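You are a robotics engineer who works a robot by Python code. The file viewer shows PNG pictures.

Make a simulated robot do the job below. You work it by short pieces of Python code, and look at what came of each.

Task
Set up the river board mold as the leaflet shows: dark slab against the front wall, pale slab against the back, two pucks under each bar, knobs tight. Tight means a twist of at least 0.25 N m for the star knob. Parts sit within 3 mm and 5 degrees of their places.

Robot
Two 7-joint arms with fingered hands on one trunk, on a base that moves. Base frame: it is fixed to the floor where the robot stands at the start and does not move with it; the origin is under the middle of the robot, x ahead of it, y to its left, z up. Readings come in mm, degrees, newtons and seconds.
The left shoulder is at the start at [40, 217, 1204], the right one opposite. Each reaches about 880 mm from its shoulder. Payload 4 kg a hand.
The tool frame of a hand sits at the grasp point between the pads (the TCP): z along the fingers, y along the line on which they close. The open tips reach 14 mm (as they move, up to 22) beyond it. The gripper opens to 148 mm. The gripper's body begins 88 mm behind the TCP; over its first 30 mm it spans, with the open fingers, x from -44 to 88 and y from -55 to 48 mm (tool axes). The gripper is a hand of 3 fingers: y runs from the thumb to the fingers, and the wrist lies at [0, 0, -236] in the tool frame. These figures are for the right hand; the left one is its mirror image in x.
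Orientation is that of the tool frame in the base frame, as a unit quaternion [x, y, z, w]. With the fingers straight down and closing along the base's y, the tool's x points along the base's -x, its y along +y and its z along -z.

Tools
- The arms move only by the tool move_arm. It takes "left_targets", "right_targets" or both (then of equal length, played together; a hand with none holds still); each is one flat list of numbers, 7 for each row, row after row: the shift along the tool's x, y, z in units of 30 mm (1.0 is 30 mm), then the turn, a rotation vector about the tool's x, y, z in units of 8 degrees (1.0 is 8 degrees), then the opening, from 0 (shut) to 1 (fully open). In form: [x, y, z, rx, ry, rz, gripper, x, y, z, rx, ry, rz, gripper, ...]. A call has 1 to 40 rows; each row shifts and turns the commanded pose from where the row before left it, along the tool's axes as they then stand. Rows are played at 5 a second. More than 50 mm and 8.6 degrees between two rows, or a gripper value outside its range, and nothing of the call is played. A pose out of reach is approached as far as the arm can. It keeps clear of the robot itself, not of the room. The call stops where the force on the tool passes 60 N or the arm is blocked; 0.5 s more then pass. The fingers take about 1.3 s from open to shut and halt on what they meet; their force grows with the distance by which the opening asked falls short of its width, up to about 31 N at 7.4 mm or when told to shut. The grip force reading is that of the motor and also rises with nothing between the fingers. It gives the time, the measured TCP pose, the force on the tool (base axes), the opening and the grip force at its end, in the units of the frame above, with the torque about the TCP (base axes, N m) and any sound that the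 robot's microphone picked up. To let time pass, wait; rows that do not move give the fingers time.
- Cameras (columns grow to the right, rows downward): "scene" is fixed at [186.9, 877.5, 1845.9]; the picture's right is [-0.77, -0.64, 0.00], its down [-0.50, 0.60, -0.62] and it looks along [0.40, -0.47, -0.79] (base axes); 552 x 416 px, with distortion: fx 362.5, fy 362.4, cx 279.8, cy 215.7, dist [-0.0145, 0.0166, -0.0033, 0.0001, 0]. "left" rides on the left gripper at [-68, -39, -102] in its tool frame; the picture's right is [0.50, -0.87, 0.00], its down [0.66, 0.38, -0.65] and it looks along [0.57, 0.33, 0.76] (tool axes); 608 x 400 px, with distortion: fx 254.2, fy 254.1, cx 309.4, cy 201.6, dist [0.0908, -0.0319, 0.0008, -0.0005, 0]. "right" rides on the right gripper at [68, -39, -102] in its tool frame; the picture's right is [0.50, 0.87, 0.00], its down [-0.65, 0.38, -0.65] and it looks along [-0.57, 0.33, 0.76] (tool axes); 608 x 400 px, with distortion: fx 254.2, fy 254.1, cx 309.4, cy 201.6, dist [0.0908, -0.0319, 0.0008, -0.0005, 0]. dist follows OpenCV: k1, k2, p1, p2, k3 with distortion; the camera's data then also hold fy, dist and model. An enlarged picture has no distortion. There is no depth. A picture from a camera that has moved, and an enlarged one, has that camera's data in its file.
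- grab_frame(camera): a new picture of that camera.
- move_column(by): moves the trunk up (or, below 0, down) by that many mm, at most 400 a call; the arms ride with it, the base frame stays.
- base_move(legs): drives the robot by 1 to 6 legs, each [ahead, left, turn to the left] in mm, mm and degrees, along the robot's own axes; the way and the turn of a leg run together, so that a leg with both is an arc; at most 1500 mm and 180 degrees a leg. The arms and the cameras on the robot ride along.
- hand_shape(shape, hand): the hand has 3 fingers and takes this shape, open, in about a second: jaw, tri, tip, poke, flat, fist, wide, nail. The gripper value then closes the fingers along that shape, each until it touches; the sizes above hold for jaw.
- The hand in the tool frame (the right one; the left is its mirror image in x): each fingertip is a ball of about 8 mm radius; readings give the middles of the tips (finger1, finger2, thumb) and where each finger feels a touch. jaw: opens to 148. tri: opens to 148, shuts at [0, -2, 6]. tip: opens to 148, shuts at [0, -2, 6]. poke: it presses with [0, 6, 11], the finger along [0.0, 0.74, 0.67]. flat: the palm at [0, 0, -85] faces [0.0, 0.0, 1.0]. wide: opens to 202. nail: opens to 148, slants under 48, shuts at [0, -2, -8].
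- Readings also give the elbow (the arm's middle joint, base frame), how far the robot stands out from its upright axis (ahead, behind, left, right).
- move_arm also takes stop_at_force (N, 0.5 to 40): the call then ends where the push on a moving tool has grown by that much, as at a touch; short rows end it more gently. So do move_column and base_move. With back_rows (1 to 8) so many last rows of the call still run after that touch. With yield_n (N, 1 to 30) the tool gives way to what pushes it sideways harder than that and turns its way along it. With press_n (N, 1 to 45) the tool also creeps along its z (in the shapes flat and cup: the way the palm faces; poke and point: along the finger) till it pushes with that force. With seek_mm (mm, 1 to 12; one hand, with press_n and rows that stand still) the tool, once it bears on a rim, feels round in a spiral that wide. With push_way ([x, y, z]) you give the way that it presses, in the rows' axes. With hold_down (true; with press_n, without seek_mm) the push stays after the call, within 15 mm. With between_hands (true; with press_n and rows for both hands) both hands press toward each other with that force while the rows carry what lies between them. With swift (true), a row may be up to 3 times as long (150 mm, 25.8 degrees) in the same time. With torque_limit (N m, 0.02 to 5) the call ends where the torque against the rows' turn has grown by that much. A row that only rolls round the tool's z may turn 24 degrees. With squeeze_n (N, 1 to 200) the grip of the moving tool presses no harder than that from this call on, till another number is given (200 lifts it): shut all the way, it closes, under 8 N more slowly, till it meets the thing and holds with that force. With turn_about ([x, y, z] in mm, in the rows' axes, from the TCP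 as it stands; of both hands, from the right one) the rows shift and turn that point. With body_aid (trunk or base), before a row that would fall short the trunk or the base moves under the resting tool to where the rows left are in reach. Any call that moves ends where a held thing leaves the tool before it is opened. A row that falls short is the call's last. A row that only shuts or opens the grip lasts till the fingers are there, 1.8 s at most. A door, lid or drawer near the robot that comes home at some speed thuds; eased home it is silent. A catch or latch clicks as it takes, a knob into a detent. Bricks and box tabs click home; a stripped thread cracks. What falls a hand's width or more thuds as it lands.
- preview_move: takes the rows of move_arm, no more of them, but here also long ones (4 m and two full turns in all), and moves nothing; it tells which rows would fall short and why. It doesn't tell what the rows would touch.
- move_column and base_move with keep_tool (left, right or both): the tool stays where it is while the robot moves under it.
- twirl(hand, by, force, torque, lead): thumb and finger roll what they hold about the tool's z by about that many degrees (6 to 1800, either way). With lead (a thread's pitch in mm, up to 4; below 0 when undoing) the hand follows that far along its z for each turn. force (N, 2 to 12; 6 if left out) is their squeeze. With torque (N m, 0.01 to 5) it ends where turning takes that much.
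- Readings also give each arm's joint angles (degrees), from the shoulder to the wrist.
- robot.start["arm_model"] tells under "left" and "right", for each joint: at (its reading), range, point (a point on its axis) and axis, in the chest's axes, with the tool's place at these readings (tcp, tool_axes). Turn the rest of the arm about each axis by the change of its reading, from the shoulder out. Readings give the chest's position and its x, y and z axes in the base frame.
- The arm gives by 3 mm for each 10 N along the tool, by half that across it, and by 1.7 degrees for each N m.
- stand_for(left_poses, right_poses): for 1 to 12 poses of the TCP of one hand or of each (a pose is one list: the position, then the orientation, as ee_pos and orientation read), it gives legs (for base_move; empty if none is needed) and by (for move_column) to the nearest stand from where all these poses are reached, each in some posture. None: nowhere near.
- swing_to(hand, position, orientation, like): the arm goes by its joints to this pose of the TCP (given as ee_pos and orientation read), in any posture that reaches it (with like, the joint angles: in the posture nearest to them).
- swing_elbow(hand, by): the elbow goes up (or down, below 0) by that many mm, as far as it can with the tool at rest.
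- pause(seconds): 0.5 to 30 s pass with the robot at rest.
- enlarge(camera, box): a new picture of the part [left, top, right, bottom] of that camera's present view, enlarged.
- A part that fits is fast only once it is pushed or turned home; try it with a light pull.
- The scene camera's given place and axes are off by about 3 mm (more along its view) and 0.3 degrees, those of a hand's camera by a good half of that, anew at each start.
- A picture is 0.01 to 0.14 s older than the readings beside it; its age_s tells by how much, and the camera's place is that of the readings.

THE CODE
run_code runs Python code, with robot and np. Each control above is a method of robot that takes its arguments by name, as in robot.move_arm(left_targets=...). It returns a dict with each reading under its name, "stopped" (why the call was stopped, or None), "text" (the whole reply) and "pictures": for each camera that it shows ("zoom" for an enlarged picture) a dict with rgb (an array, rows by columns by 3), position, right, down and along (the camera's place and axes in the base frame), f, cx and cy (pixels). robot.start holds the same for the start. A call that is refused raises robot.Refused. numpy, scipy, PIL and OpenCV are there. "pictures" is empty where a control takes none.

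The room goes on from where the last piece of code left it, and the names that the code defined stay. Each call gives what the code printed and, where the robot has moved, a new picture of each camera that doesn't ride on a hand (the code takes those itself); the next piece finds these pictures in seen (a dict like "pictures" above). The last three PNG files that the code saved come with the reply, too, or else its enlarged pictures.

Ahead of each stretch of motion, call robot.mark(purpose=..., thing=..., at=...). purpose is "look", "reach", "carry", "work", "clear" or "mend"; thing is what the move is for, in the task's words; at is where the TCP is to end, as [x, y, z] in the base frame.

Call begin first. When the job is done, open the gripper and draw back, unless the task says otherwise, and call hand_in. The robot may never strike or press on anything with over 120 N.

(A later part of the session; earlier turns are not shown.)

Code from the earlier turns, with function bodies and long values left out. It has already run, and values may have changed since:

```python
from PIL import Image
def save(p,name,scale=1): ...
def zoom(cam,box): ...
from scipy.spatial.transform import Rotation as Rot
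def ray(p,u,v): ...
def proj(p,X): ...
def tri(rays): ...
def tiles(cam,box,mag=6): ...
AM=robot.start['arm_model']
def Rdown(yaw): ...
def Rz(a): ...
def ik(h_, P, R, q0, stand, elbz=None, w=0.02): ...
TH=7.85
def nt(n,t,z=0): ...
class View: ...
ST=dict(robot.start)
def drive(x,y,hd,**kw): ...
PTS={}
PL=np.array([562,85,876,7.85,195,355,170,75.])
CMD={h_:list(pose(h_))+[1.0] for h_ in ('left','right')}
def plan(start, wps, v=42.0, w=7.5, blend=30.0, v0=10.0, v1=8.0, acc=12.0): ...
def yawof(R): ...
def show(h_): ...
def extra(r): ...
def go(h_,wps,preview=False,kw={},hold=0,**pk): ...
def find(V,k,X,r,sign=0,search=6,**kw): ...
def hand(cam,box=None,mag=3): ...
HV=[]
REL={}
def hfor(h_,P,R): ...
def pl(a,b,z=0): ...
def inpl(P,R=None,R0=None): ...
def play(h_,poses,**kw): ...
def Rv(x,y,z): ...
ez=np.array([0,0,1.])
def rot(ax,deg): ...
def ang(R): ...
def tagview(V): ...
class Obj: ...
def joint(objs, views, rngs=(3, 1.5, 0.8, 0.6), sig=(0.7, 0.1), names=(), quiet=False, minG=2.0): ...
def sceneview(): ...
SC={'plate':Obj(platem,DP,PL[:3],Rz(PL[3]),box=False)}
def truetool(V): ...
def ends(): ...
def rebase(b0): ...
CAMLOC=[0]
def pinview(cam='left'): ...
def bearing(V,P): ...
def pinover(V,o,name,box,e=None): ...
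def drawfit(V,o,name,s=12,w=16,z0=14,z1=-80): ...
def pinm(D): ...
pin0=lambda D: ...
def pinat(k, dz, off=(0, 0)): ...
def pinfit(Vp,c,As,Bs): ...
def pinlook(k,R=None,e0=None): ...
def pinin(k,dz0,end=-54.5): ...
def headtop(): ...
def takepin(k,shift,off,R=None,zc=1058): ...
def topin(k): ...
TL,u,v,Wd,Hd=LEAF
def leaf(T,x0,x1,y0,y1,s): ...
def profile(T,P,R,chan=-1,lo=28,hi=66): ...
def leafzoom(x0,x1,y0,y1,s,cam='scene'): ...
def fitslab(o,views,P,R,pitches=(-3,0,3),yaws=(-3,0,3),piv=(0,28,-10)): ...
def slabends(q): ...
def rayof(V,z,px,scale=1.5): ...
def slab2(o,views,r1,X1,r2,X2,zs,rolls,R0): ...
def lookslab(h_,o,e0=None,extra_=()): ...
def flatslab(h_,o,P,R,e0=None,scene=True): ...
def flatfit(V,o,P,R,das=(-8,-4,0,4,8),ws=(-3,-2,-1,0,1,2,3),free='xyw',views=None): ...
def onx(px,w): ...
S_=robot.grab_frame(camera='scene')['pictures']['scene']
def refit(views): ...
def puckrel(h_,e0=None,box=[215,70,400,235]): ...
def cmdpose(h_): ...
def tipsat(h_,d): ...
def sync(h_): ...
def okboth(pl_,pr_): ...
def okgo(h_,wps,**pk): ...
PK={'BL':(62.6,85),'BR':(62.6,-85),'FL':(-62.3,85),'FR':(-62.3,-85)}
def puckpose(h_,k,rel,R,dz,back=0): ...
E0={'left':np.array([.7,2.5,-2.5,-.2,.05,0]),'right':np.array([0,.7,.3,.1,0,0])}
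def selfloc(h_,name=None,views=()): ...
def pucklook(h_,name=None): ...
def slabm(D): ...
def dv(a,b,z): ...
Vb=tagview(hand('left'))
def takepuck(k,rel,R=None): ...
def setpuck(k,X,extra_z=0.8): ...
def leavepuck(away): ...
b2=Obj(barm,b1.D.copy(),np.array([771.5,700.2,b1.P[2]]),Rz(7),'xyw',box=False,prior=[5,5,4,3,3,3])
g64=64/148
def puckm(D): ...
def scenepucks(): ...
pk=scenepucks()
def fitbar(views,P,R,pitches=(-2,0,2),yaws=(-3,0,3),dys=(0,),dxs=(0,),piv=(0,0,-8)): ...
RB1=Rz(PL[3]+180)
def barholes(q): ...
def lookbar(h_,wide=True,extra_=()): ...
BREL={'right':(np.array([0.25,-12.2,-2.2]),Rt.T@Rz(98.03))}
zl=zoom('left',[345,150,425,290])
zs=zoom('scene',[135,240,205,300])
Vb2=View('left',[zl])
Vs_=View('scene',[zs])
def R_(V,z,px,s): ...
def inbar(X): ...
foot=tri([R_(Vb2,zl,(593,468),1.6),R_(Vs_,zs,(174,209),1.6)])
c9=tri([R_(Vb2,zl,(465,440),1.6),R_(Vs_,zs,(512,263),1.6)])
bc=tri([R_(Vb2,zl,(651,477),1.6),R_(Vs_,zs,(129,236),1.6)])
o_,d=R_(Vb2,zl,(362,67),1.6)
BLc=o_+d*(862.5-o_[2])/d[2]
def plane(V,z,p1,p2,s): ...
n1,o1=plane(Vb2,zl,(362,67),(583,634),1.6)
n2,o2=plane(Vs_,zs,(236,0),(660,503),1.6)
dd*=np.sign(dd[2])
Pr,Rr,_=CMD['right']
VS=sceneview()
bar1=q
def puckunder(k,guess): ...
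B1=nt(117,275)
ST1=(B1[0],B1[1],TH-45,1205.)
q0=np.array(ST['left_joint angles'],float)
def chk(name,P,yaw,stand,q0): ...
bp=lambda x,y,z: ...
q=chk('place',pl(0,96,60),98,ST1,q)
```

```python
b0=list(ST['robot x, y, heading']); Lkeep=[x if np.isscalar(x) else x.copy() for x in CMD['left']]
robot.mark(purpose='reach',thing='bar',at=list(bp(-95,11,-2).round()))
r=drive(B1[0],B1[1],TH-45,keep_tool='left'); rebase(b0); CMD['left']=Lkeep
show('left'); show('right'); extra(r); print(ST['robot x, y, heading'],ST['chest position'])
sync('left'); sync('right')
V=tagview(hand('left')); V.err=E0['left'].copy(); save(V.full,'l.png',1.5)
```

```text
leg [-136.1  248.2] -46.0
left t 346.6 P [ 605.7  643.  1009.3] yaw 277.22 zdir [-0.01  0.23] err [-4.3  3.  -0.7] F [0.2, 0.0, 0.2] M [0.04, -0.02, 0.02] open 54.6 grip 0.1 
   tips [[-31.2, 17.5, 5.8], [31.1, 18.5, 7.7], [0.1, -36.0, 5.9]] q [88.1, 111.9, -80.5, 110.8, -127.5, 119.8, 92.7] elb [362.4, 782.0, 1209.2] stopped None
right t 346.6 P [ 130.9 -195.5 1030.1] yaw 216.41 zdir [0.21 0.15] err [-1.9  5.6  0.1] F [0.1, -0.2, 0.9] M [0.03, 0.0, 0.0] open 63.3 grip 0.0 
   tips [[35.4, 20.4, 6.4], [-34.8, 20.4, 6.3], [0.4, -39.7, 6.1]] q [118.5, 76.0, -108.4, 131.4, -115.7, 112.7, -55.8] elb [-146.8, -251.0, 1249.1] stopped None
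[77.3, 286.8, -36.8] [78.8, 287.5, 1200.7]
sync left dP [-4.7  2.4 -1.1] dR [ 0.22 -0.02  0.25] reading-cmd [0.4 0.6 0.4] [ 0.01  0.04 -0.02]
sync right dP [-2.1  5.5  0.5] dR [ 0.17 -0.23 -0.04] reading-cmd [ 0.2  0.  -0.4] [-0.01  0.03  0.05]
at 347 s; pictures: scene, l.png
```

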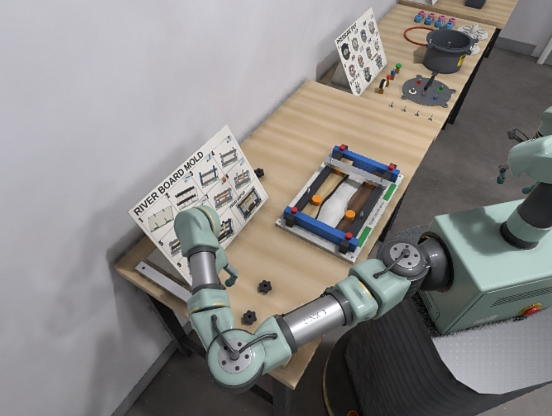

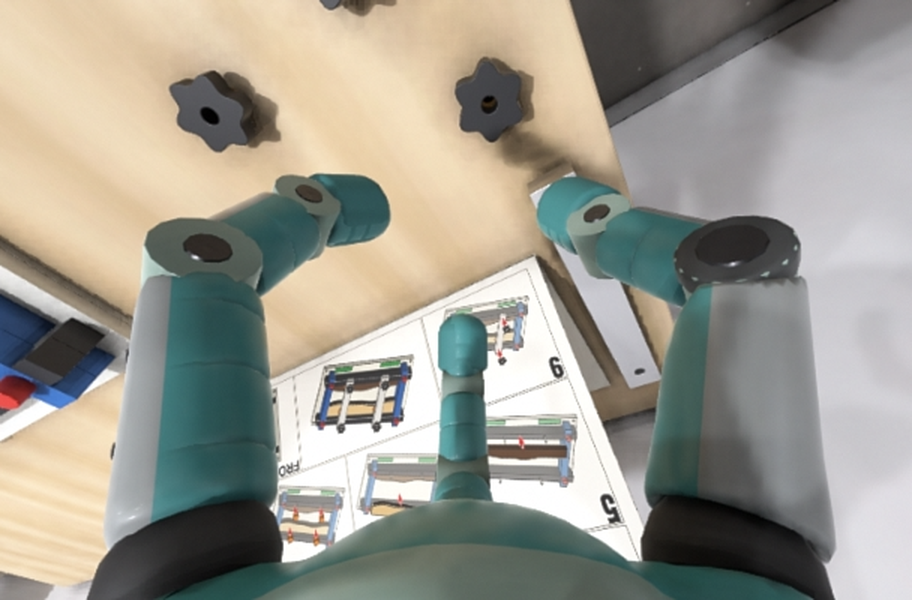

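```python
b2.free=''; joint(dict(SC,b=b2),[V],rngs=(5,3,1.5,.8),sig=(3,.3)); pt,Rt=truetool(V); print('true-cmd',(pt-CMD['left'][0]).round(1),np.degrees(Rot.from_matrix(Rt@CMD['left'][1].T).as_rotvec()).round(2)); VB1=V
for k in('k1','k3'): c=find(V,k,PTS[k],4.5,0,3,keep=False); print(k,inbar(c))
W=View('left',[Vb.full]); W.err=Vb.err.copy()
for px in((780,3),(826,160),(850,250)):
    o_,d=ray(W.T[0],px[0]/2,px[1]/2); print('table edge',inbar(o_+d*(860-o_[2])/d[2]))
def handpts(r,sx=-1):
    out=[]
    k1=np.interp(r,[8,14,24.7,31,52,62,82],[21,25.5,34.3,40.2,55.8,63.7,79]); z1=np.interp(r,[14,52,82],[-9,-12.2,-13])
    k2=np.interp(r,[8,14,24.7,31,52,62,82],[43,47,53.7,59,67.7,69.8,75]); z2=np.interp(r,[14,31,62,82],[-37.3,-41.4,-47.3,-49])
    for u_ in([.866,.5],[-.866,.5],[0,-1]):
        ch=[(r,6,9.5),(k1,z1,11),(k2,z2,13),(38,-88,11)]
        for a,b in zip(ch,ch[1:]):
            for t in np.linspace(0,1,8): rr,zz,ra=np.array(a)*(1-t)+np.array(b)*t; out.append([u_[0]*rr,u_[1]*rr,zz,ra,0])
    for zz in(-98,-112,-126):
        for t in np.radians(np.arange(0,360,15)): out.append([38*np.cos(t),38*np.sin(t),zz,11,1])
    out.append([72*sx,-41,-108,21,2]); out.append([55*sx,-32,-125,10,2])
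    for zz in(-200,-236): out.append([0,0,zz,62,3])
    return np.array(out)
EB=np.array([-64.6,-33.3,-15.4]); ED=np.array([0.61,0,1.]); ED/=np.linalg.norm(ED); EN=np.cross([0,1,0],ED)
def boarddist(X):
    d=(X-b2.P)@b2.R-EB; s=d@ED; ds=np.maximum(np.maximum(-s,s-298),0); dy=np.maximum(d[:,1],0); n=np.abs(d@EN-1.5)-1.5
    return np.sqrt(ds**2+dy**2+np.maximum(n,0)**2)
def clear(P,R,r):
    H_=handpts(r); d=boarddist(H_[:,:3]@R.T+P)-H_[:,3]; return [round(d[H_[:,4]==j].min(),1) for j in range(4)]
ex=b2.R[:,0]; ey=b2.R[:,1]; yb=yawof(b2.R)-90
for yw,sg_ in((270,-1),(90,1)):
  for x0 in(-90,-95,-100):
    for tilt in(0,5,8):
        R=rot(ey,-tilt)@Rdown(yb+yw); print(yw,x0,tilt,[clear(bp(x0,sg_*9.5,-1+h),R,37) for h in(0,20)])
for yw,sg_ in((270,-1),(90,1)):
  for x0,y0 in((-60,15),(-70,18),(-85,18),(-100,20)):
        R=Rdown(yb+yw-6); print('centre',yw,x0,y0,[clear(bp(x0,y0+sg_*10,-1+h),R,38) for h in(0,20,50)])
```

```text
view err [[1.58, 2.84, -1.29, -0.19, -0.1, 0.04]] [('l', 'plate', 13, 9), ('l', 'back', 36, 24), ('l', 'blueL', 36, 30), ('l', 'b', 30, 26)]
true-cmd [2.7 1.8 1.8] [-0.   -0.01 -0.02]
left k1 [542.25 521.62 881.44] r 4.58 e 0.053 
k1 [-251.8 -147.1    3.5]
left k3 [594.21 664.97 881.34] r 4.5 e 0.061 
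k3 [-180.6  -12.3    3.4]
table edge [-184.7   44.3  -17.9]
table edge [-120.7   44.3  -17.9]
table edge [-71.7  42.8 -17.9]
270 -90 0 [[np.float64(-8.8), np.float64(39.8), np.float64(139.5), np.float64(73.4)], [np.float64(0.9), np.float64(49.9), np.float64(149.1), np.float64(83.7)]]
270 -90 5 [[np.float64(-6.5), np.float64(48.4), np.float64(143.5), np.float64(87.7)], [np.float64(2.0), np.float64(58.6), np.float64(153.1), np.float64(98.0)]]
270 -90 8 [[np.float64(-5.4), np.float64(53.5), np.float64(145.5), np.float64(95.9)], [np.float64(2.7), np.float64(63.7), np.float64(155.1), np.float64(106.2)]]
270 -95 0 [[np.float64(-4.8), np.float64(44.0), np.float64(143.5), np.float64(77.6)], [np.float64(4.9), np.float64(54.1), np.float64(153.1), np.float64(87.9)]]
270 -95 5 [[np.float64(-3.1), np.float64(52.6), np.float64(147.4), np.float64(91.9)], [np.float64(5.9), np.float64(62.8), np.float64(157.1), np.float64(102.2)]]
270 -95 8 [[np.float64(-2.3), np.float64(57.7), np.float64(149.4), np.float64(100.1)], [np.float64(6.7), np.float64(67.9), np.float64(159.1), np.float64(110.4)]]
270 -100 0 [[np.float64(-0.8), np.float64(48.1), np.float64(147.4), np.float64(81.9)], [np.float64(8.9), np.float64(58.3), np.float64(157.1), np.float64(92.1)]]
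270 -100 5 [[np.float64(0.4), np.float64(56.8), np.float64(151.4), np.float64(96.2)], [np.float64(10.0), np.float64(67.0), np.float64(161.1), np.float64(106.5)]]
270 -100 8 [[np.float64(1.1), np.float64(61.9), np.float64(153.4), np.float64(104.3)], [np.float64(10.8), np.float64(72.1), np.float64(163.1), np.float64(114.6)]]
90 -90 0 [[np.float64(17.9), np.float64(46.3), np.float64(3.0), np.float64(78.0)], [np.float64(27.4), np.float64(55.9), np.float64(13.4), np.float64(88.0)]]
90 -90 5 [[np.float64(17.4), np.float64(54.3), np.float64(14.3), np.float64(91.9)], [np.float64(27.0), np.float64(64.1), np.float64(24.7), np.float64(101.9)]]
90 -90 8 [[np.float64(17.1), np.float64(59.1), np.float64(21.1), np.float64(99.8)], [np.float64(26.8), np.float64(69.0), np.float64(31.5), np.float64(109.9)]]
90 -95 0 [[np.float64(22.6), np.float64(50.2), np.float64(7.3), np.float64(82.1)], [np.float64(31.7), np.float64(59.9), np.float64(17.7), np.float64(92.1)]]
90 -95 5 [[np.float64(22.1), np.float64(58.3), np.float64(18.6), np.float64(96.0)], [np.float64(31.2), np.float64(68.2), np.float64(29.0), np.float64(106.0)]]
90 -95 8 [[np.float64(21.8), np.float64(63.1), np.float64(25.4), np.float64(104.0)], [np.float64(31.0), np.float64(73.1), np.float64(35.8), np.float64(114.0)]]
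90 -100 0 [[np.float64(27.3), np.float64(54.2), np.float64(11.5), np.float64(86.2)], [np.float64(35.9), np.float64(64.0), np.float64(21.9), np.float64(96.2)]]
90 -100 5 [[np.float64(26.8), np.float64(62.3), np.float64(22.9), np.float64(100.1)], [np.float64(35.5), np.float64(72.2), np.float64(33.3), np.float64(110.2)]]
90 -100 8 [[np.float64(26.6), np.float64(67.2), np.float64(29.6), np.float64(108.1)], [np.float64(35.2), np.float64(77.2), np.float64(40.0), np.float64(118.2)]]
centre 270 -60 15 [[np.float64(-6.0), np.float64(21.5), np.float64(124.8), np.float64(52.3)], [np.float64(-9.0), np.float64(30.9), np.float64(133.3), np.float64(62.2)], [np.float64(-3.7), np.float64(45.1), np.float64(146.5), np.float64(77.1)]]
centre 270 -70 18 [[np.float64(-5.8), np.float64(30.5), np.float64(133.5), np.float64(61.4)], [np.float64(-7.7), np.float64(40.0), np.float64(142.1), np.float64(71.2)], [np.float64(5.3), np.float64(54.1), np.float64(155.3), np.float64(86.2)]]
centre 270 -85 18 [[np.float64(-6.4), np.float64(42.2), np.float64(144.1), np.float64(73.5)], [np.float64(2.6), np.float64(51.5), np.float64(152.9), np.float64(83.5)], [np.float64(17.5), np.float64(65.9), np.float64(166.5), np.float64(98.5)]]
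centre 270 -100 20 [[np.float64(5.6), np.float64(54.6), np.float64(156.0), np.float64(86.3)], [np.float64(15.4), np.float64(64.0), np.float64(165.0), np.float64(96.3)], [np.float64(30.4), np.float64(78.6), np.float64(178.7), np.float64(111.4)]]
centre 90 -60 15 [[np.float64(7.7), np.float64(33.7), np.float64(-10.7), np.float64(60.5)], [np.float64(15.1), np.float64(41.9), np.float64(-4.8), np.float64(69.7)], [np.float64(26.7), np.float64(54.2), np.float64(9.1), np.float64(83.9)]]
centre 90 -70 18 [[np.float64(15.9), np.float64(42.2), np.float64(-4.0), np.float64(69.4)], [np.float64(23.2), np.float64(50.3), np.float64(3.9), np.float64(78.7)], [np.float64(35.5), np.float64(63.0), np.float64(18.1), np.float64(92.9)]]
centre 90 -85 18 [[np.float64(25.2), np.float64(52.2), np.float64(6.0), np.float64(80.9)], [np.float64(33.2), np.float64(60.6), np.float64(15.5), np.float64(90.4)], [np.float64(46.9), np.float64(74.2), np.float64(30.4), np.float64(104.8)]]
centre 90 -100 20 [[np.float64(37.9), np.float64(63.7), np.float64(18.5), np.float64(93.4)], [np.float64(45.2), np.float64(72.6), np.float64(28.2), np.float64(102.9)], [np.float64(59.4), np.float64(86.6), np.float64(43.3), np.float64(117.4)]]
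at 347 s; pictures: none, as the robot has not moved
```

```python
Rq=Rdown(yb+210); X0=-85
for h in(0,10,25,50): print(h,clear(bp(X0,11.5,-1+h),Rq,40))
offL=pt-CMD['left'][0]; t=bp(X0,11.5,-1+22)-offL
P0=CMD['left'][0]; w=[(t+[-12,0,70],Rq,g64),(t,Rq,g64)]
poses=plan(CMD['left'],w,v=28,v0=6,v1=5,acc=8,blend=30); print(min(min(clear(p[0]+offL,p[1],40)) for p in poses))
okgo('left',w,v=28,v0=6,v1=5,acc=8,blend=30)
V=tagview(hand('left')); V.err=VB1.err.copy(); joint(dict(b=b2),[V],rngs=(4,2,1,.6),sig=(2,.2),names=('l.png',)); pt,Rt=truetool(V); print('true-cmd',(pt-CMD['left'][0]).round(1),'tool in bar',inbar(pt),yawof(Rt)-yb)
```

```text
0 [np.float64(13.1), np.float64(43.4), np.float64(130.5), np.float64(74.6)]
10 [np.float64(17.9), np.float64(48.0), np.float64(133.4), np.float64(79.6)]
25 [np.float64(25.6), np.float64(55.1), np.float64(137.9), np.float64(87.0)]
50 [np.float64(38.6), np.float64(67.3), np.float64(146.0), np.float64(99.4)]
24.1
left t 350.5 P [683.2 700.  897.4] yaw 218.05 zdir [ 0. -0.] err [0.2 0.1 0.2] F [-0.1, -0.2, 0.0] M [-0.02, 0.01, 0.0] open 61.4 grip 0.1 
   tips [[-33.4, 19.5, 5.9], [34.2, 20.0, 7.2], [0.1, -39.0, 6.2]] q [80.5, 102.7, -96.3, 84.6, -112.3, 88.8, 30.0] elb [414.6, 757.5, 1207.3] stopped None
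   | left joints allow a turn about the tool's z of: [200.0, -140.0]
  view err [[1.11, 3.48, -2.03, -0.15, 0.04, 0.03]] [('l', 'b', 63, 38)]
true-cmd [1.6 0.  2.3] tool in bar [-86.3   9.9  21.6] 210.07811036072326
at 351 s; pictures: scene, l.png
```

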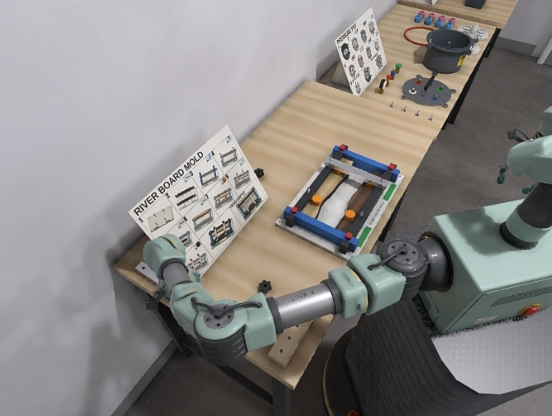

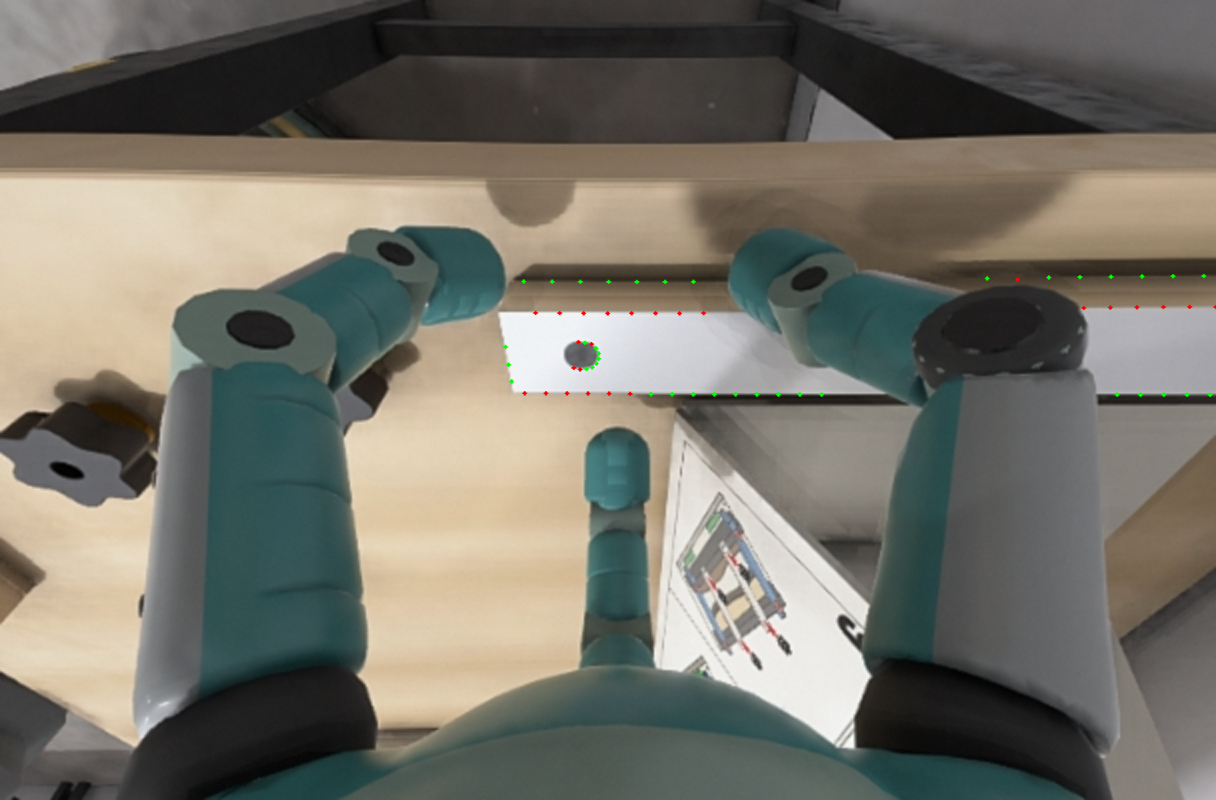

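```python
P0,R0,_=CMD['left']; t=P0+b2.R@(np.array([-83,11.3,-1.0])-inbar(pt))
go('left',[(t+[0,0,10],None,None),(t,None,None)],v=10,v0=5,v1=3,acc=3,blend=4)
play('left',[[t,R0,0]]*6)
if ST['left_grip_force']<20: play('left',[[t,R0,0]]*3)
V=tagview(hand('left')); V.err=HV[-2].err.copy(); save(V.full,'l.png',1.5)
```

```text
left t 352.1 P [685.3 702.  875.4] yaw 218.05 zdir [ 0.05 -0.15] err [-0.8  0.3  0.8] F [-0.2, -0.1, 3.6] M [-0.03, 0.05, 0.02] open 62.0 grip 0.0 
   tips [[-33.4, 19.5, 5.9], [33.3, 19.8, 6.4], [0.1, -39.0, 6.2]] q [79.9, 101.2, -100.2, 82.4, -109.0, 83.4, 31.1] elb [423.5, 750.7, 1202.8] stopped None
   | left_touch: [[-35.0, 17.8, 15.8], [35.4, 18.6, 16.4], -] | left joints allow a turn about the tool's z of: [200.0, -140.0]
left t 354.8 P [687.7 699.9 875.1] yaw 218.05 zdir [ 0.   -0.26] err [ 1.6 -1.8  0.5] F [1.2, 0.2, 1.8] M [-0.11, -0.02, 0.12] open 24.9 grip 31.0 
   tips [[-4.9, -2.8, 1.1], [29.1, 17.4, 4.6], [0.0, -11.1, 4.0]] q [80.0, 101.2, -100.3, 82.5, -108.8, 83.1, 31.4] elb [424.7, 751.8, 1200.9] stopped None
   | left_mean force: [-0.72, -0.03, 3.38] | left_touch: [-, [24.9, 16.3, 6.4], -] | right_mean force: [-0.12, 0.07, -0.03] | left joints allow a turn about the tool's z of: [200.0, -140.0]
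at 355 s; pictures: scene, l.png
```

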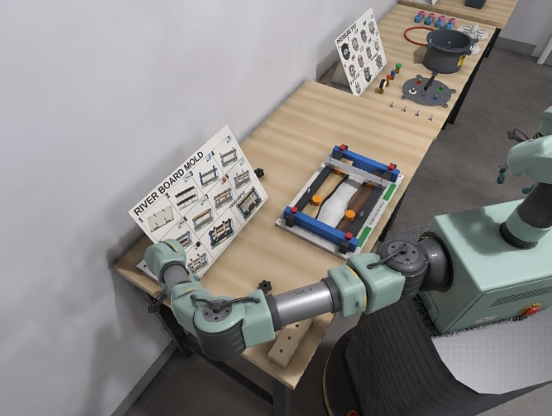

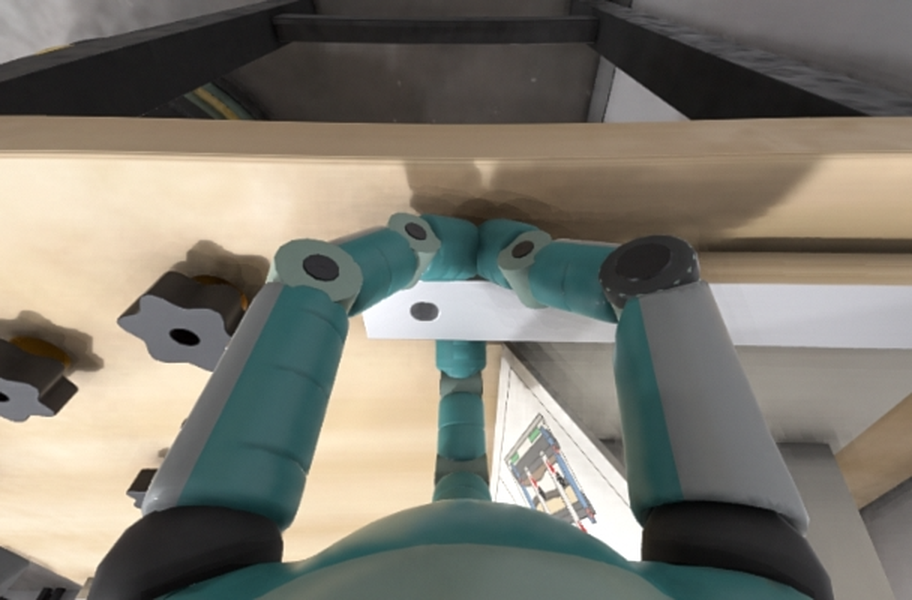

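```python
P0,R0,_=CMD['left']
w=[(P0+b2.R@np.array([-14,20,1.5]),Rz(-5)@R0,0),(P0+b2.R@np.array([-61,31,1.5]),Rz(-6.5)@R0,0)]
robot.mark(purpose='work',thing='bar',at=list(w[-1][0].round()))
okgo('left',w,v=10,w=2.5,v0=4,v1=3,acc=3,blend=12,hold=1)
V=tagview(hand('left')); V.err=HV[-2].err.copy(); V.fixed=True; V.occ=[]; VS2=View('scene',tiles('scene',[128,250,225,320],6)); tagview(VS2)
for k in('k3','k2'): c=find(V,k,PTS[k],4.5,0,3,keep=False); print(k,inbar(c),inbar(PTS[k]))
q=fitbar([V],bp(-62,17,1),b2.R@Rz(-6.3),pitches=(0,),yaws=(-3,-1.5,0,1.5,3),dys=(-3,0,3),piv=(-83,0,-8)); joint(dict(b=q),[V],rngs=(1,.6),names=('l.png',)); print('bar now',inbar(q.P),yawof(q.R)-90-yb)
```

```text
left t 357.2 P [620.8 724.9 875.6] yaw 211.43 zdir [0.06 0.1 ] err [-0.6  0.8 -0.5] F [0.3, 0.2, 0.7] M [0.02, -0.01, 0.06] open 24.3 grip 31.0 
   tips [[-5.5, -2.6, 1.0], [27.5, 20.7, 5.1], [0.0, -11.1, 4.0]] q [80.2, 111.6, -102.3, 94.4, -110.9, 80.7, 27.6] elb [365.6, 780.7, 1213.1] stopped None
   | left_touch: [-, [23.5, 17.1, 4.2], -] | left joints allow a turn about the tool's z of: [200.0, -150.0]
left k3 [592.32 662.86 881.34] r 4.52 e 0.056 
k3 [-182.8  -14.1    3.4] [-180.8  -12.7    3.4]
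left k2 [511.97 621.62 881.41] r 4.37 e 0.291 REJ
k2 [-268.1  -43.9    3.5] [-268.1  -45.3    3.5]
31.6 [230.13 601.21   5.37] [-9.16 -0.08  0.77]
30.9 [230.81 603.91   8.11] [-8.9  -0.17  3.83]
27.4 [228.99 582.65  -7.96] [-10.07   1.29   2.76]
b [230.37 602.09   6.23] [-9.33  0.19  1.41]  sd [0.12 0.83 1.1  0.47 0.75 0.62]
  view err [] [('l', 'b', 34, 24)]
bar now [-64.1  20.6   5.9] -9.258081631067398
at 357 s; pictures: scene, l.png
```

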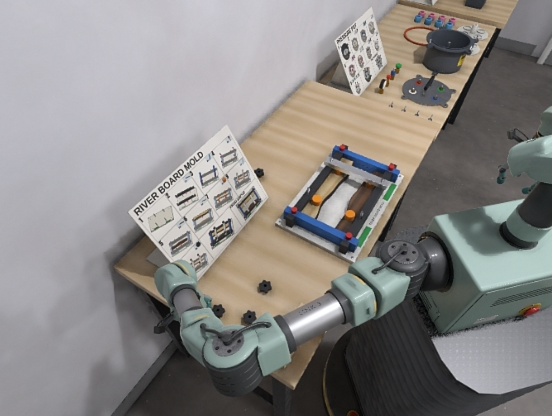

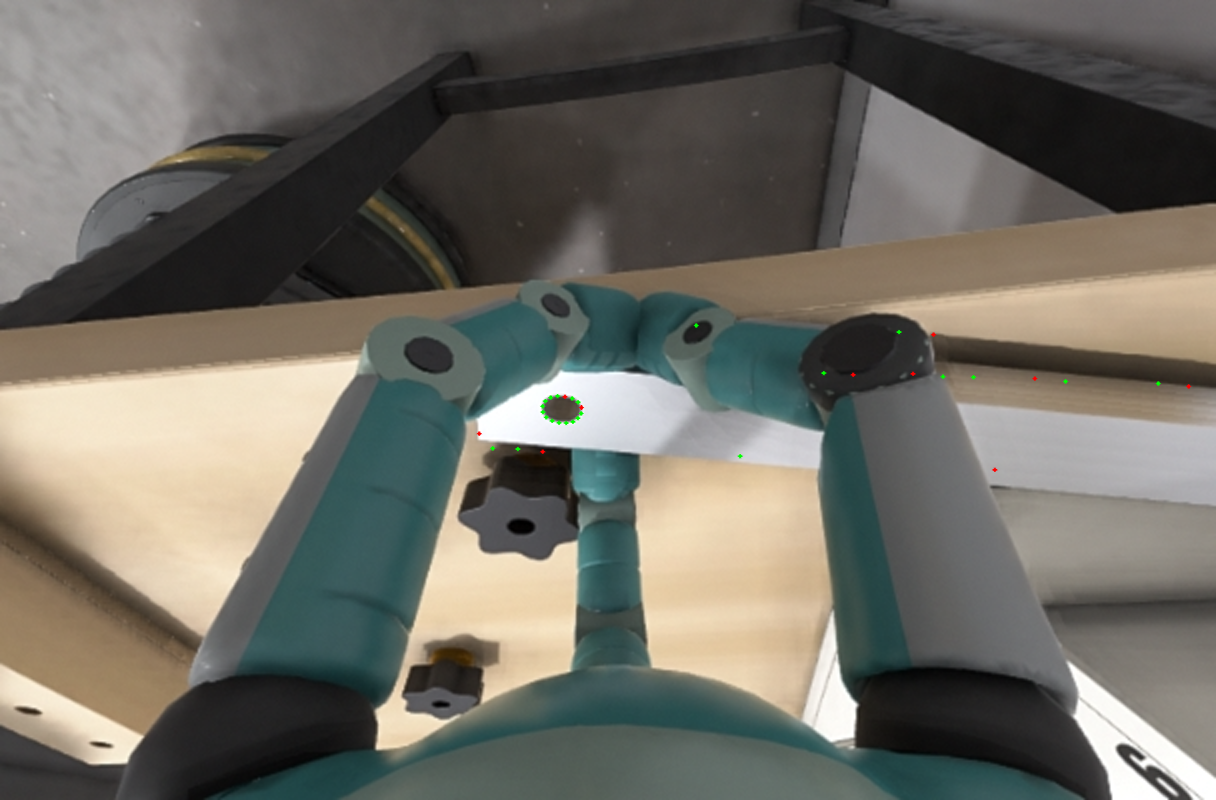

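```python
c=find(V,'k1',PTS['k1'],4.5,0,4,keep=False); print('k1',inbar(c),inbar(PTS['k1']))
Vk=View('scene',tiles('scene',[205,275,280,330],6))
for k in('k1','k2','k3'): c=find(Vk,k,PTS[k],4.5,0,3,keep=False); print('scene',k,inbar(c),inbar(PTS[k]))
q=fitbar([V],bp(-64,10,1),b2.R@Rz(-11),pitches=(0,1),yaws=(-2,-1,0,1,2),dys=(-3,0,3),piv=(-83,0,-8)); joint(dict(b=q),[V],rngs=(1,.6),names=('l.png',)); print('bar now',inbar(q.P),yawof(q.R)-90-yb)
print([inbar(q.P+q.R@np.array([x,y,0])) for x in(-120,120) for y in(-15,15)])
z=zoom('scene',[125,245,245,335]); save(z,'s.png',1.6)
```

```text
left k1 [540.79 519.71 881.44] r 4.38 e 0.073 
k1 [-253.5 -148.8    3.5] [-251.8 -147.5    3.5]
scene k1 [542.33 521.22 881.44] r 4.51 e 0.022 
scene k1 [-251.8 -147.5    3.5] [-251.8 -147.5    3.5]
scene k2 [512.18 620.38 881.41] r 4.49 e 0.025 
scene k2 [-268.   -45.2    3.5] [-268.1  -45.3    3.5]
scene k3 [594.17 664.62 881.34] r 4.47 e 0.059 
scene k3 [-180.7  -12.6    3.4] [-180.8  -12.7    3.4]
58.5 [227.81 589.65  -0.12] [-13.74   0.41   1.24]
58.4 [229.33 596.34   7.67] [-13.63   0.28   5.66]
58.4 [227.81 589.68  -0.12] [-13.76   0.42   1.15]
b [227.8  589.63  -0.16] [-13.74   0.39   1.14]  sd [0.1  0.26 0.3  0.26 0.22 0.22]
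  view err [] [('l', 'b', 58, 50)]
bar now [-66.7   8.1  -0.5] -13.670279917806269
[array([-186.8,   21.9,    0. ]), array([-179.7,   51. ,    0.6]), array([ 46.4, -34.8,  -1.6]), array([53.5, -5.6, -1. ])]
at 357 s; pictures: l.png, s.png
```

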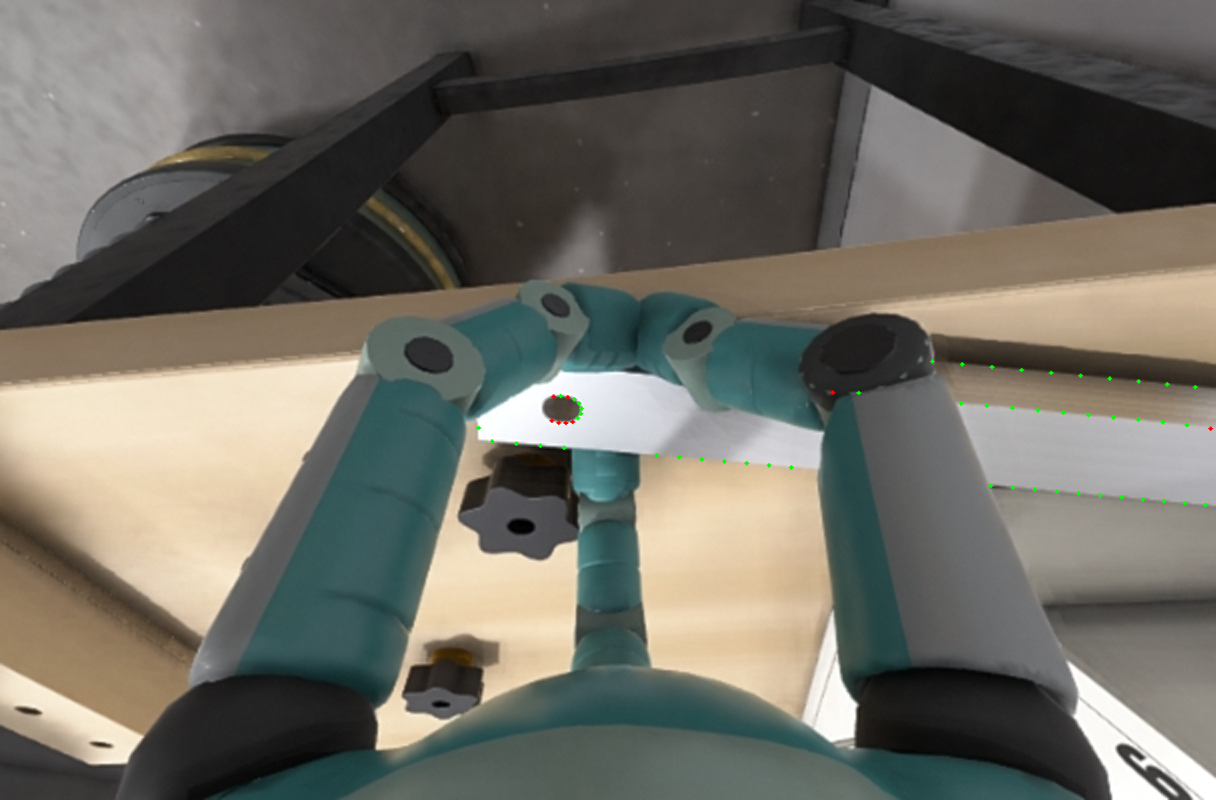

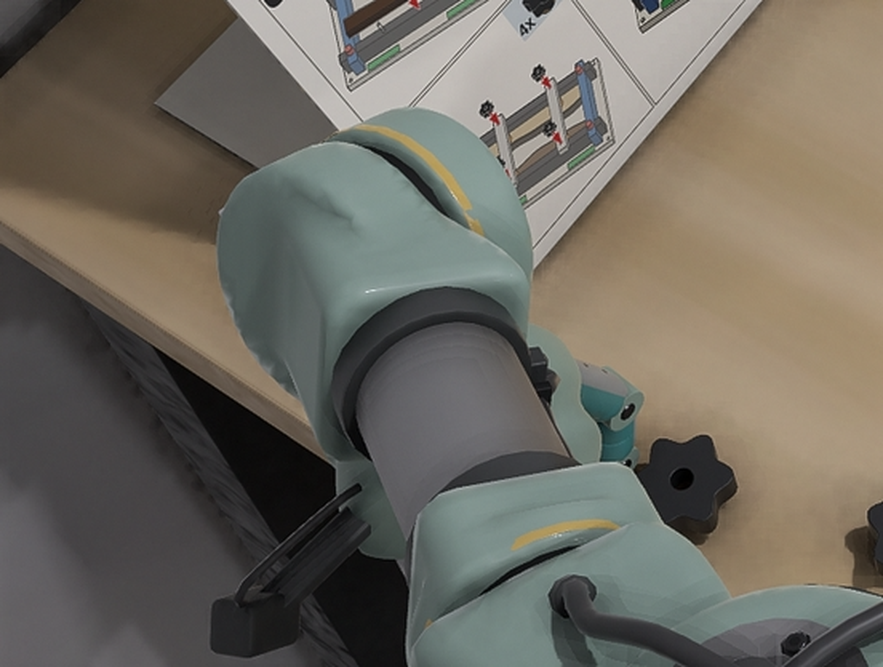

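```python
o_,d=rayof(Vk,z,(154,103),1.6); print('foot corner',inbar(o_+d*(863.1-o_[2])/d[2]))
corr=b2.R@np.array([1.9,1.4,0]); Pb=q.P+corr; Pb[2]=b2.P[2]; Rb2=Rz(yawof(q.R)-90); pt,Rt=truetool(V); pt=pt+corr
P0,R0,_=CMD['left']; offL=pt-P0; print('off',offL,'tool in bar',(Rb2.T@(pt-Pb)).round(1))
Rq=Rdown(yawof(Rb2)-90+210); bq=lambda x,y,z:Pb+Rb2@np.array([x,y,z])
g66=66/148
w=[(bq(-62,11,4)-offL,Rq,g66),(bq(-10,11,4)-offL,Rq,g66),(bq(0,11,1.0)-offL,Rq,g66)]
poses=[[P0+ez*0.5,R0,60/148]]*2+plan([P0,R0,60/148],w,v=16,w=4,v0=5,v1=4,acc=4,blend=8)
print([min(clear(p[0]+offL,p[1],41)) for p in poses])
robot.mark(purpose='reach',thing='bar',at=list(bq(0,11,0).round()))
play('left',poses)
V=tagview(hand('left')); V.err=HV[-2].err.copy(); V.occ=[]; V.fixed=True
for k in('k3','k1'): c=find(V,k,PTS[k],4.5,0,4,keep=False); print(k,inbar(c)-inbar(PTS[k]))
q=fitbar([V],Pb-corr,Rb2,pitches=(0,),yaws=(-2,-1,0,1,2),dys=(-3,0,3),dxs=(-3,0,3)); joint(dict(b=q),[V],rngs=(1,.6),names=('l.png',)); pt,Rt=truetool(V); print('tool in bar',(q.R.T@(pt-q.P)).round(1),yawof(Rt)-yawof(q.R)+90)
```

```text
foot corner [125.9 -31.8 -14.8]
off [ 2.37901151 -0.53635691  0.82129921] tool in bar [-83.9  12.6  -1.1]
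[np.float64(80.7), np.float64(80.7), np.float64(78.1), np.float64(73.6), np.float64(66.9), np.float64(54.4), np.float64(40.4), np.float64(27.0), np.float64(17.7), np.float64(11.4), np.float64(8.5)]
left t 360.7 P [704.3 714.7 876.9] yaw 204.24 zdir [-0.41 -0.01] err [-0.4  0.7 -1.2] F [-0.2, -0.1, 0.9] M [-0.01, -0.03, -0.01] open 66.2 grip 0.0 
   tips [[-34.5, 19.6, 5.6], [34.0, 19.9, 6.6], [-0.6, -41.4, 6.4]] q [77.3, 98.5, -98.0, 75.3, -106.7, 84.0, 12.4] elb [441.0, 740.1, 1203.9] stopped None
   | left joints allow a turn about the tool's z of: [180.0, -160.0]
left k3 [595.01 661.45 881.34] r 4.54 e 0.281 REJ
k3 [ 0.5 -3.2  0. ]
left k1 [541.79 521.56 881.44] r 4.53 e 0.237 REJ
k1 [-0.5  0.4  0. ]
62.2 [226.78 591.77  -0.88] [-12.86  -0.63   0.91]
61.9 [232.58 590.55  -0.7 ] [-12.92  -0.54   1.08]
61.6 [227.02 591.7   -0.9 ] [-12.97  -0.52   1.  ]
b [227.34 591.64  -0.89] [-13.1   -0.38   1.01]  sd [0.68 0.1  0.12 0.17 0.28 0.24]
  view err [] [('l', 'b', 62, 54)]
tool in bar [ 0.5 10.7  1.9] 209.30602808519254
at 361 s; pictures: scene, l.png
```

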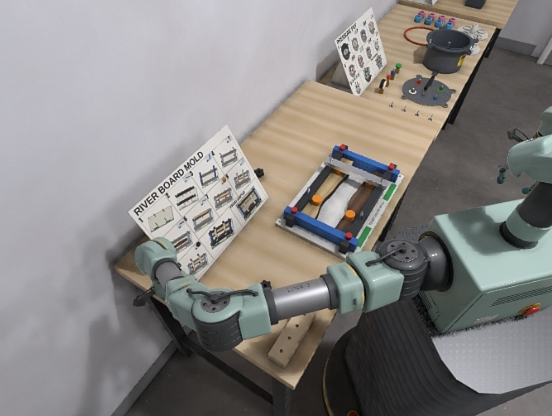

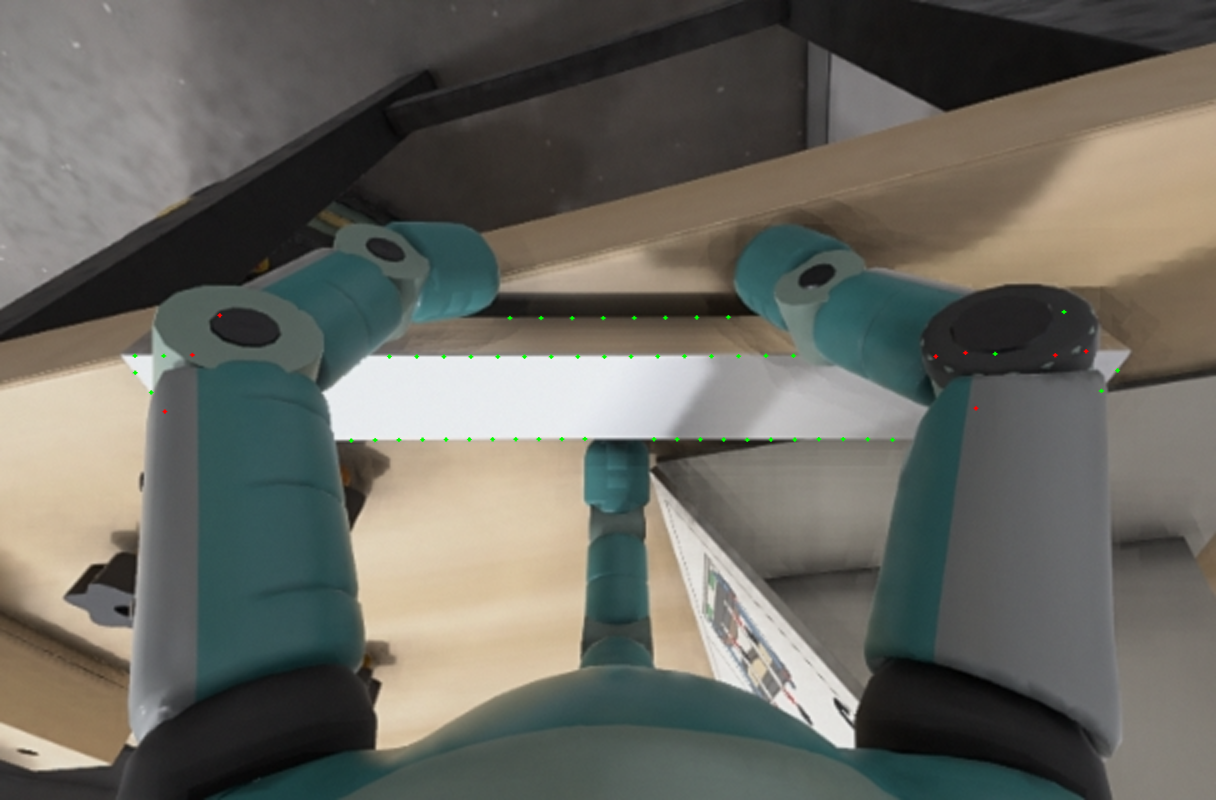

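```python
def barcorners(V):
    # near top corners of both ends, from sharp zooms
    out=[]
    for box in([50,165,90,192],[545,162,585,189]):
        z=zoom('left',box); out.append(z)
    return out
zs_=barcorners(V); Image.fromarray(np.hstack([z['rgb'] for z in zs_]).astype(np.uint8)).save('z.png')
for px in((122,355),(1130,350)):
    W=View('left',[V.full]); W.err=V.err.copy(); o_,d=ray(W.T[0],(px[0]+.5)/2-.5,(px[1]+.5)/2-.5); X=o_+d*(q.P[2]-o_[2])/d[2]; print((q.R.T@(X-pt)).round(1))
P0,R0,_=CMD['left']; t=P0+q.R@np.array([1.2,3.0,0])-ez*2.2; R1=Rz(0.6)@R0
play('left',[[t,R1,60/148]]+[[t,R1,0]]*6)
if ST['left_grip_force']<20: play('left',[[t,R1,0]]*3)
V=tagview(hand('left')); V.err=HV[-2].err.copy(); V.occ=[]; V.fixed=True
q=fitbar([V],q.P,q.R,pitches=(0,),yaws=(-3,-1.5,0,1.5,3),dys=(-3,0,3),dxs=(-2,0,2)); joint(dict(b=q),[V],rngs=(1,.6),names=('l.png',)); pt,Rt=truetool(V); print('tool in bar',(q.R.T@(pt-q.P)).round(1),yawof(Rt)-yawof(q.R)+90)
```

```text
[-119.2    4.6   -1.4]
[119.7   4.   -2.9]
left t 364.0 P [706.9 718.1 873.6] yaw 204.75 zdir [-0.03  0.16] err [ 0.7  1.2 -2.4] F [-0.1, 0.2, 0.2] M [-0.03, 0.0, 0.07] open 19.7 grip 31.1 
   tips [[-4.9, -0.5, 3.3], [31.4, 17.7, 6.4], [0.0, -8.2, 2.8]] q [77.1, 98.2, -98.3, 74.7, -106.5, 83.2, 12.9] elb [441.4, 742.9, 1203.6] stopped None
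   | left_mean force: [-0.38, 0.85, 0.56] | left_touch: [-, [26.8, 15.3, 6.3], -] | right_mean force: [-0.09, 0.16, -0.13] | left joints allow a turn about the tool's z of: [180.0, -160.0]
93.0 [227.36 589.9    0.99] [-12.99  -0.02   2.  ]
92.5 [227.35 589.91   1.01] [-12.98  -0.03   2.  ]
92.0 [227.46 589.85   0.97] [-13.02   0.01   2.03]
b [227.38 589.9    0.99] [-12.98  -0.02   2.06]  sd [0.24 0.07 0.07 0.19 0.12 0.11]
  view err [] [('l', 'b', 98, 76)]
tool in bar [ 1.6 14.7 -1.3] 209.8654051114135
at 364 s; pictures: scene, z.png, l.png
```

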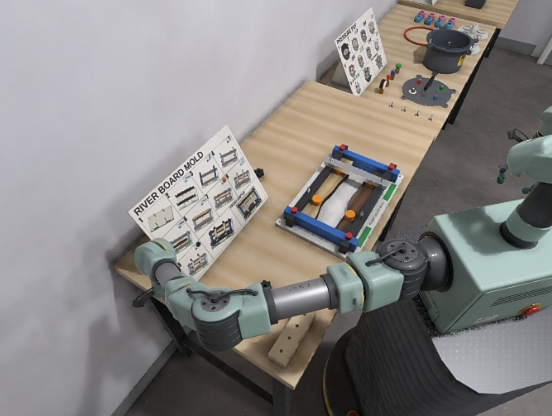

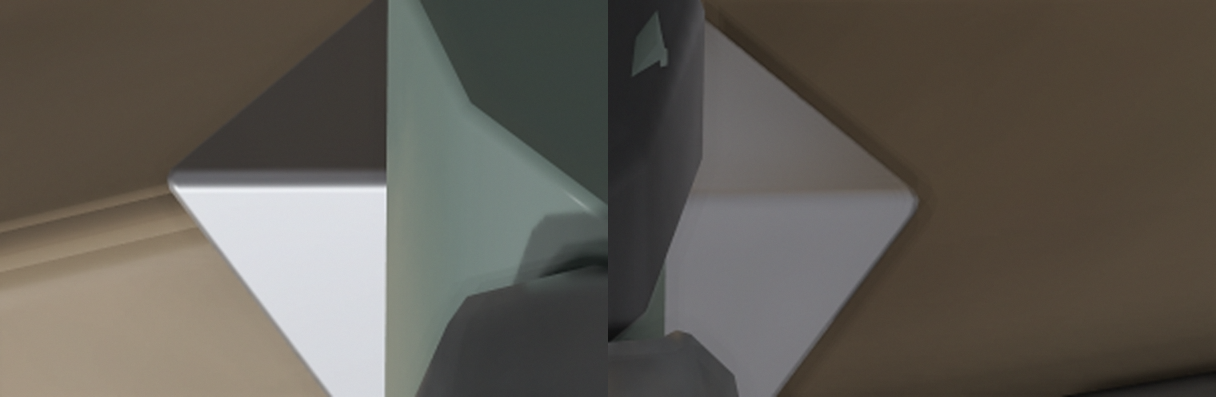

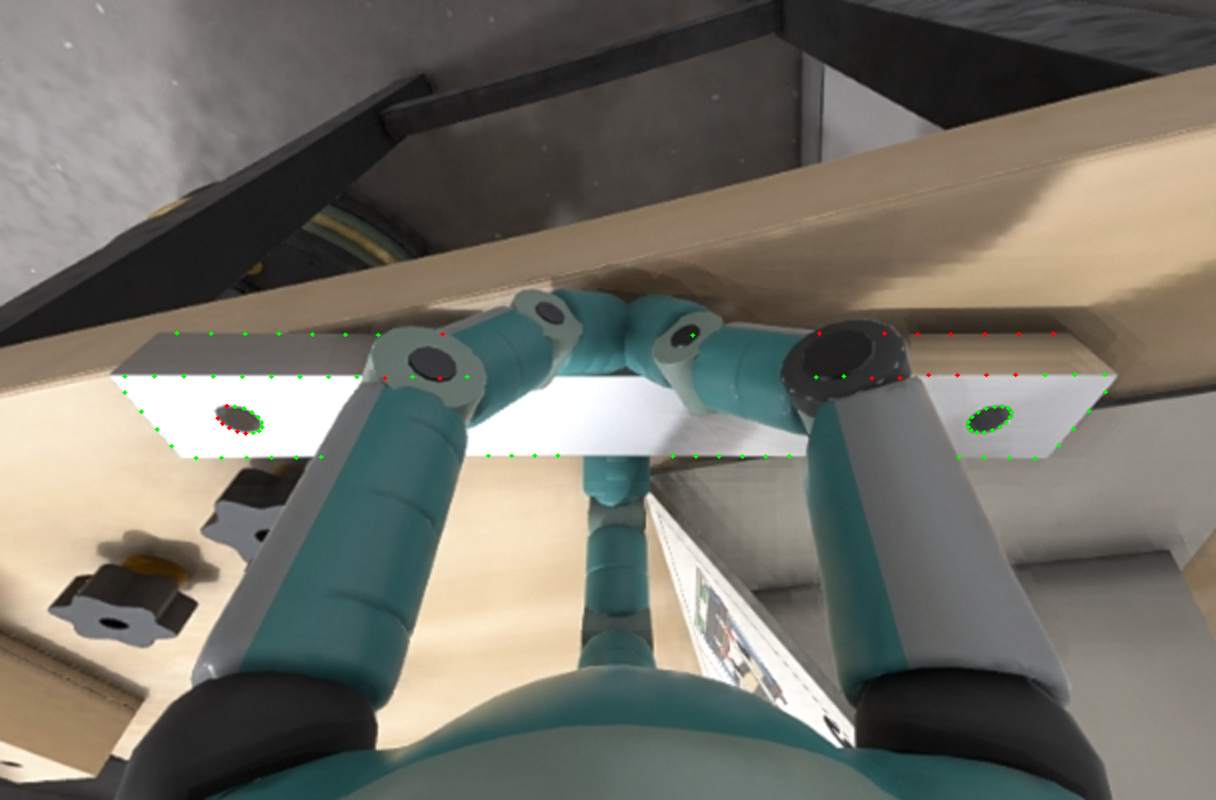

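```python
BREL['left']=(Rt.T@(q.P-pt),Rt.T@q.R); P0,R0,_=CMD['left']; offL=np.array([2,0,1.])
REL['left']=(BREL['left'][0]+R0.T@offL,BREL['left'][1]@Rv(-1,0,0)); RB2=Rz(PL[3])
Pc,Rc=hfor('left',pl(0,85,107),RB2); print(Pc,yawof(Rc),Rc[:,2])
w=[(P0+[-3,3,35],None,0),(P0+[-95,-10,125],Rc,0),([592,420,1010],Rc,0),(Pc+[0,0,28],Rc,0),(Pc,Rc,0)]
poses=plan(CMD['left'],w,v=38,w=5,v0=5,v1=5,acc=7,blend=35)
BP=np.array([[x,y,z] for x in np.linspace(-120,120,25) for y in(-15,15) for z in(0,-18)])
print([round(boarddist((BP@REL['left'][1].T+REL['left'][0])@p[1].T+p[0]).min()) for p in poses],[round(min(clear(p[0]+offL,p[1],35))) for p in poses[:8]])
robot.mark(purpose='carry',thing='bar',at=list((Pc-[0,0,45]).round()))
okgo('left',w,v=38,w=5,v0=5,v1=5,acc=7,blend=35,hold=2)
bar1.P=pl(-0.3,-85.5,62); bar1.free=''; bar1.box=True; SC['bar1']=bar1; E0['left']=np.array([1.3,3,-2,-.17,0,0.03])
q,V,VS=lookbar('left')
```

```text
[546.22219519 183.8021556  982.54156977] 217.83170850415732 [-0.00006528 -0.0157022  -0.99987671]
[23, 23, 20, 19, 18, 27, 42, 49, 56, 64, 71, 78, 85, 93, 102, 112, 122, 133, 144, 153, 159, 156, 150, 147] [14, 20, 30, 49, 78, 108, 126, 125]
left t 370.2 P [545.3 183.9 983.9] yaw 217.79 zdir [-0.04 -0.87] err [-0.9  0.1  1.4] F [0.3, -0.2, -3.8] M [0.06, -0.03, 0.02] open 19.5 grip 31.3 
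   tips [[-5.2, -1.2, 3.3], [28.5, 20.3, 4.8], [0.0, -8.2, 2.8]] q [82.1, 44.9, -75.4, 118.0, -134.4, 123.7, 103.9] elb [605.0, 460.6, 1168.7] stopped None
   | left_mean force: [-0.03, 0.31, -3.51] | left_touch: [-, [24.7, 17.4, 5.2], -] | right_mean force: [-0.02, 0.18, -0.12] | left joints allow a turn about the tool's z of: [290.0, -90.0]
194.0 [ -2.54  84.67 108.23] [-5.26 -0.53  0.59]
192.4 [ -2.45  84.43 107.96] [-5.19 -0.62  0.45]
58.9 [ -4.18  83.37 108.27] [ 2.35 -0.9  -1.83]
b [ -2.53  84.79 108.3 ] [-5.26 -0.53  0.45]  sd [0.08 0.1  0.1  0.2  0.05 0.05]
  view err [[0.08, 3.31, -2.28, -0.14, 0.01, 0.03]] [('l', 'plate', 25, 23), ('l', 'back', 49, 38), ('l', 'front', 35, 22), ('l', 'blueR', 62, 55), ('l', 'dark', 29, 27), ('l', 'pale', 37, 33), ('l', 'bar1', 62, 57), ('l', 'b', 64, 59), ('s', 'plate', 44, 37), ('s', 'back', 21, 18), ('s', 'front', 86, 71), ('s', 'blueL', 2, 1), ('s', 'blueR', 67, 61), ('s', 'dark', 44, 32), ('s', 'pale', 20, 17), ('s', 'bar1', 51, 38), ('s', 'b', 66, 61)]
 holes (bottom) front [-99.44  93.84  89.7 ] back [94.73 75.98 91.5 ]
 rel [10.99  8.99 -0.64] true-cmd [ 0.3 -0.7  2.5]
at 370 s; pictures: scene, l.png, s.png
```

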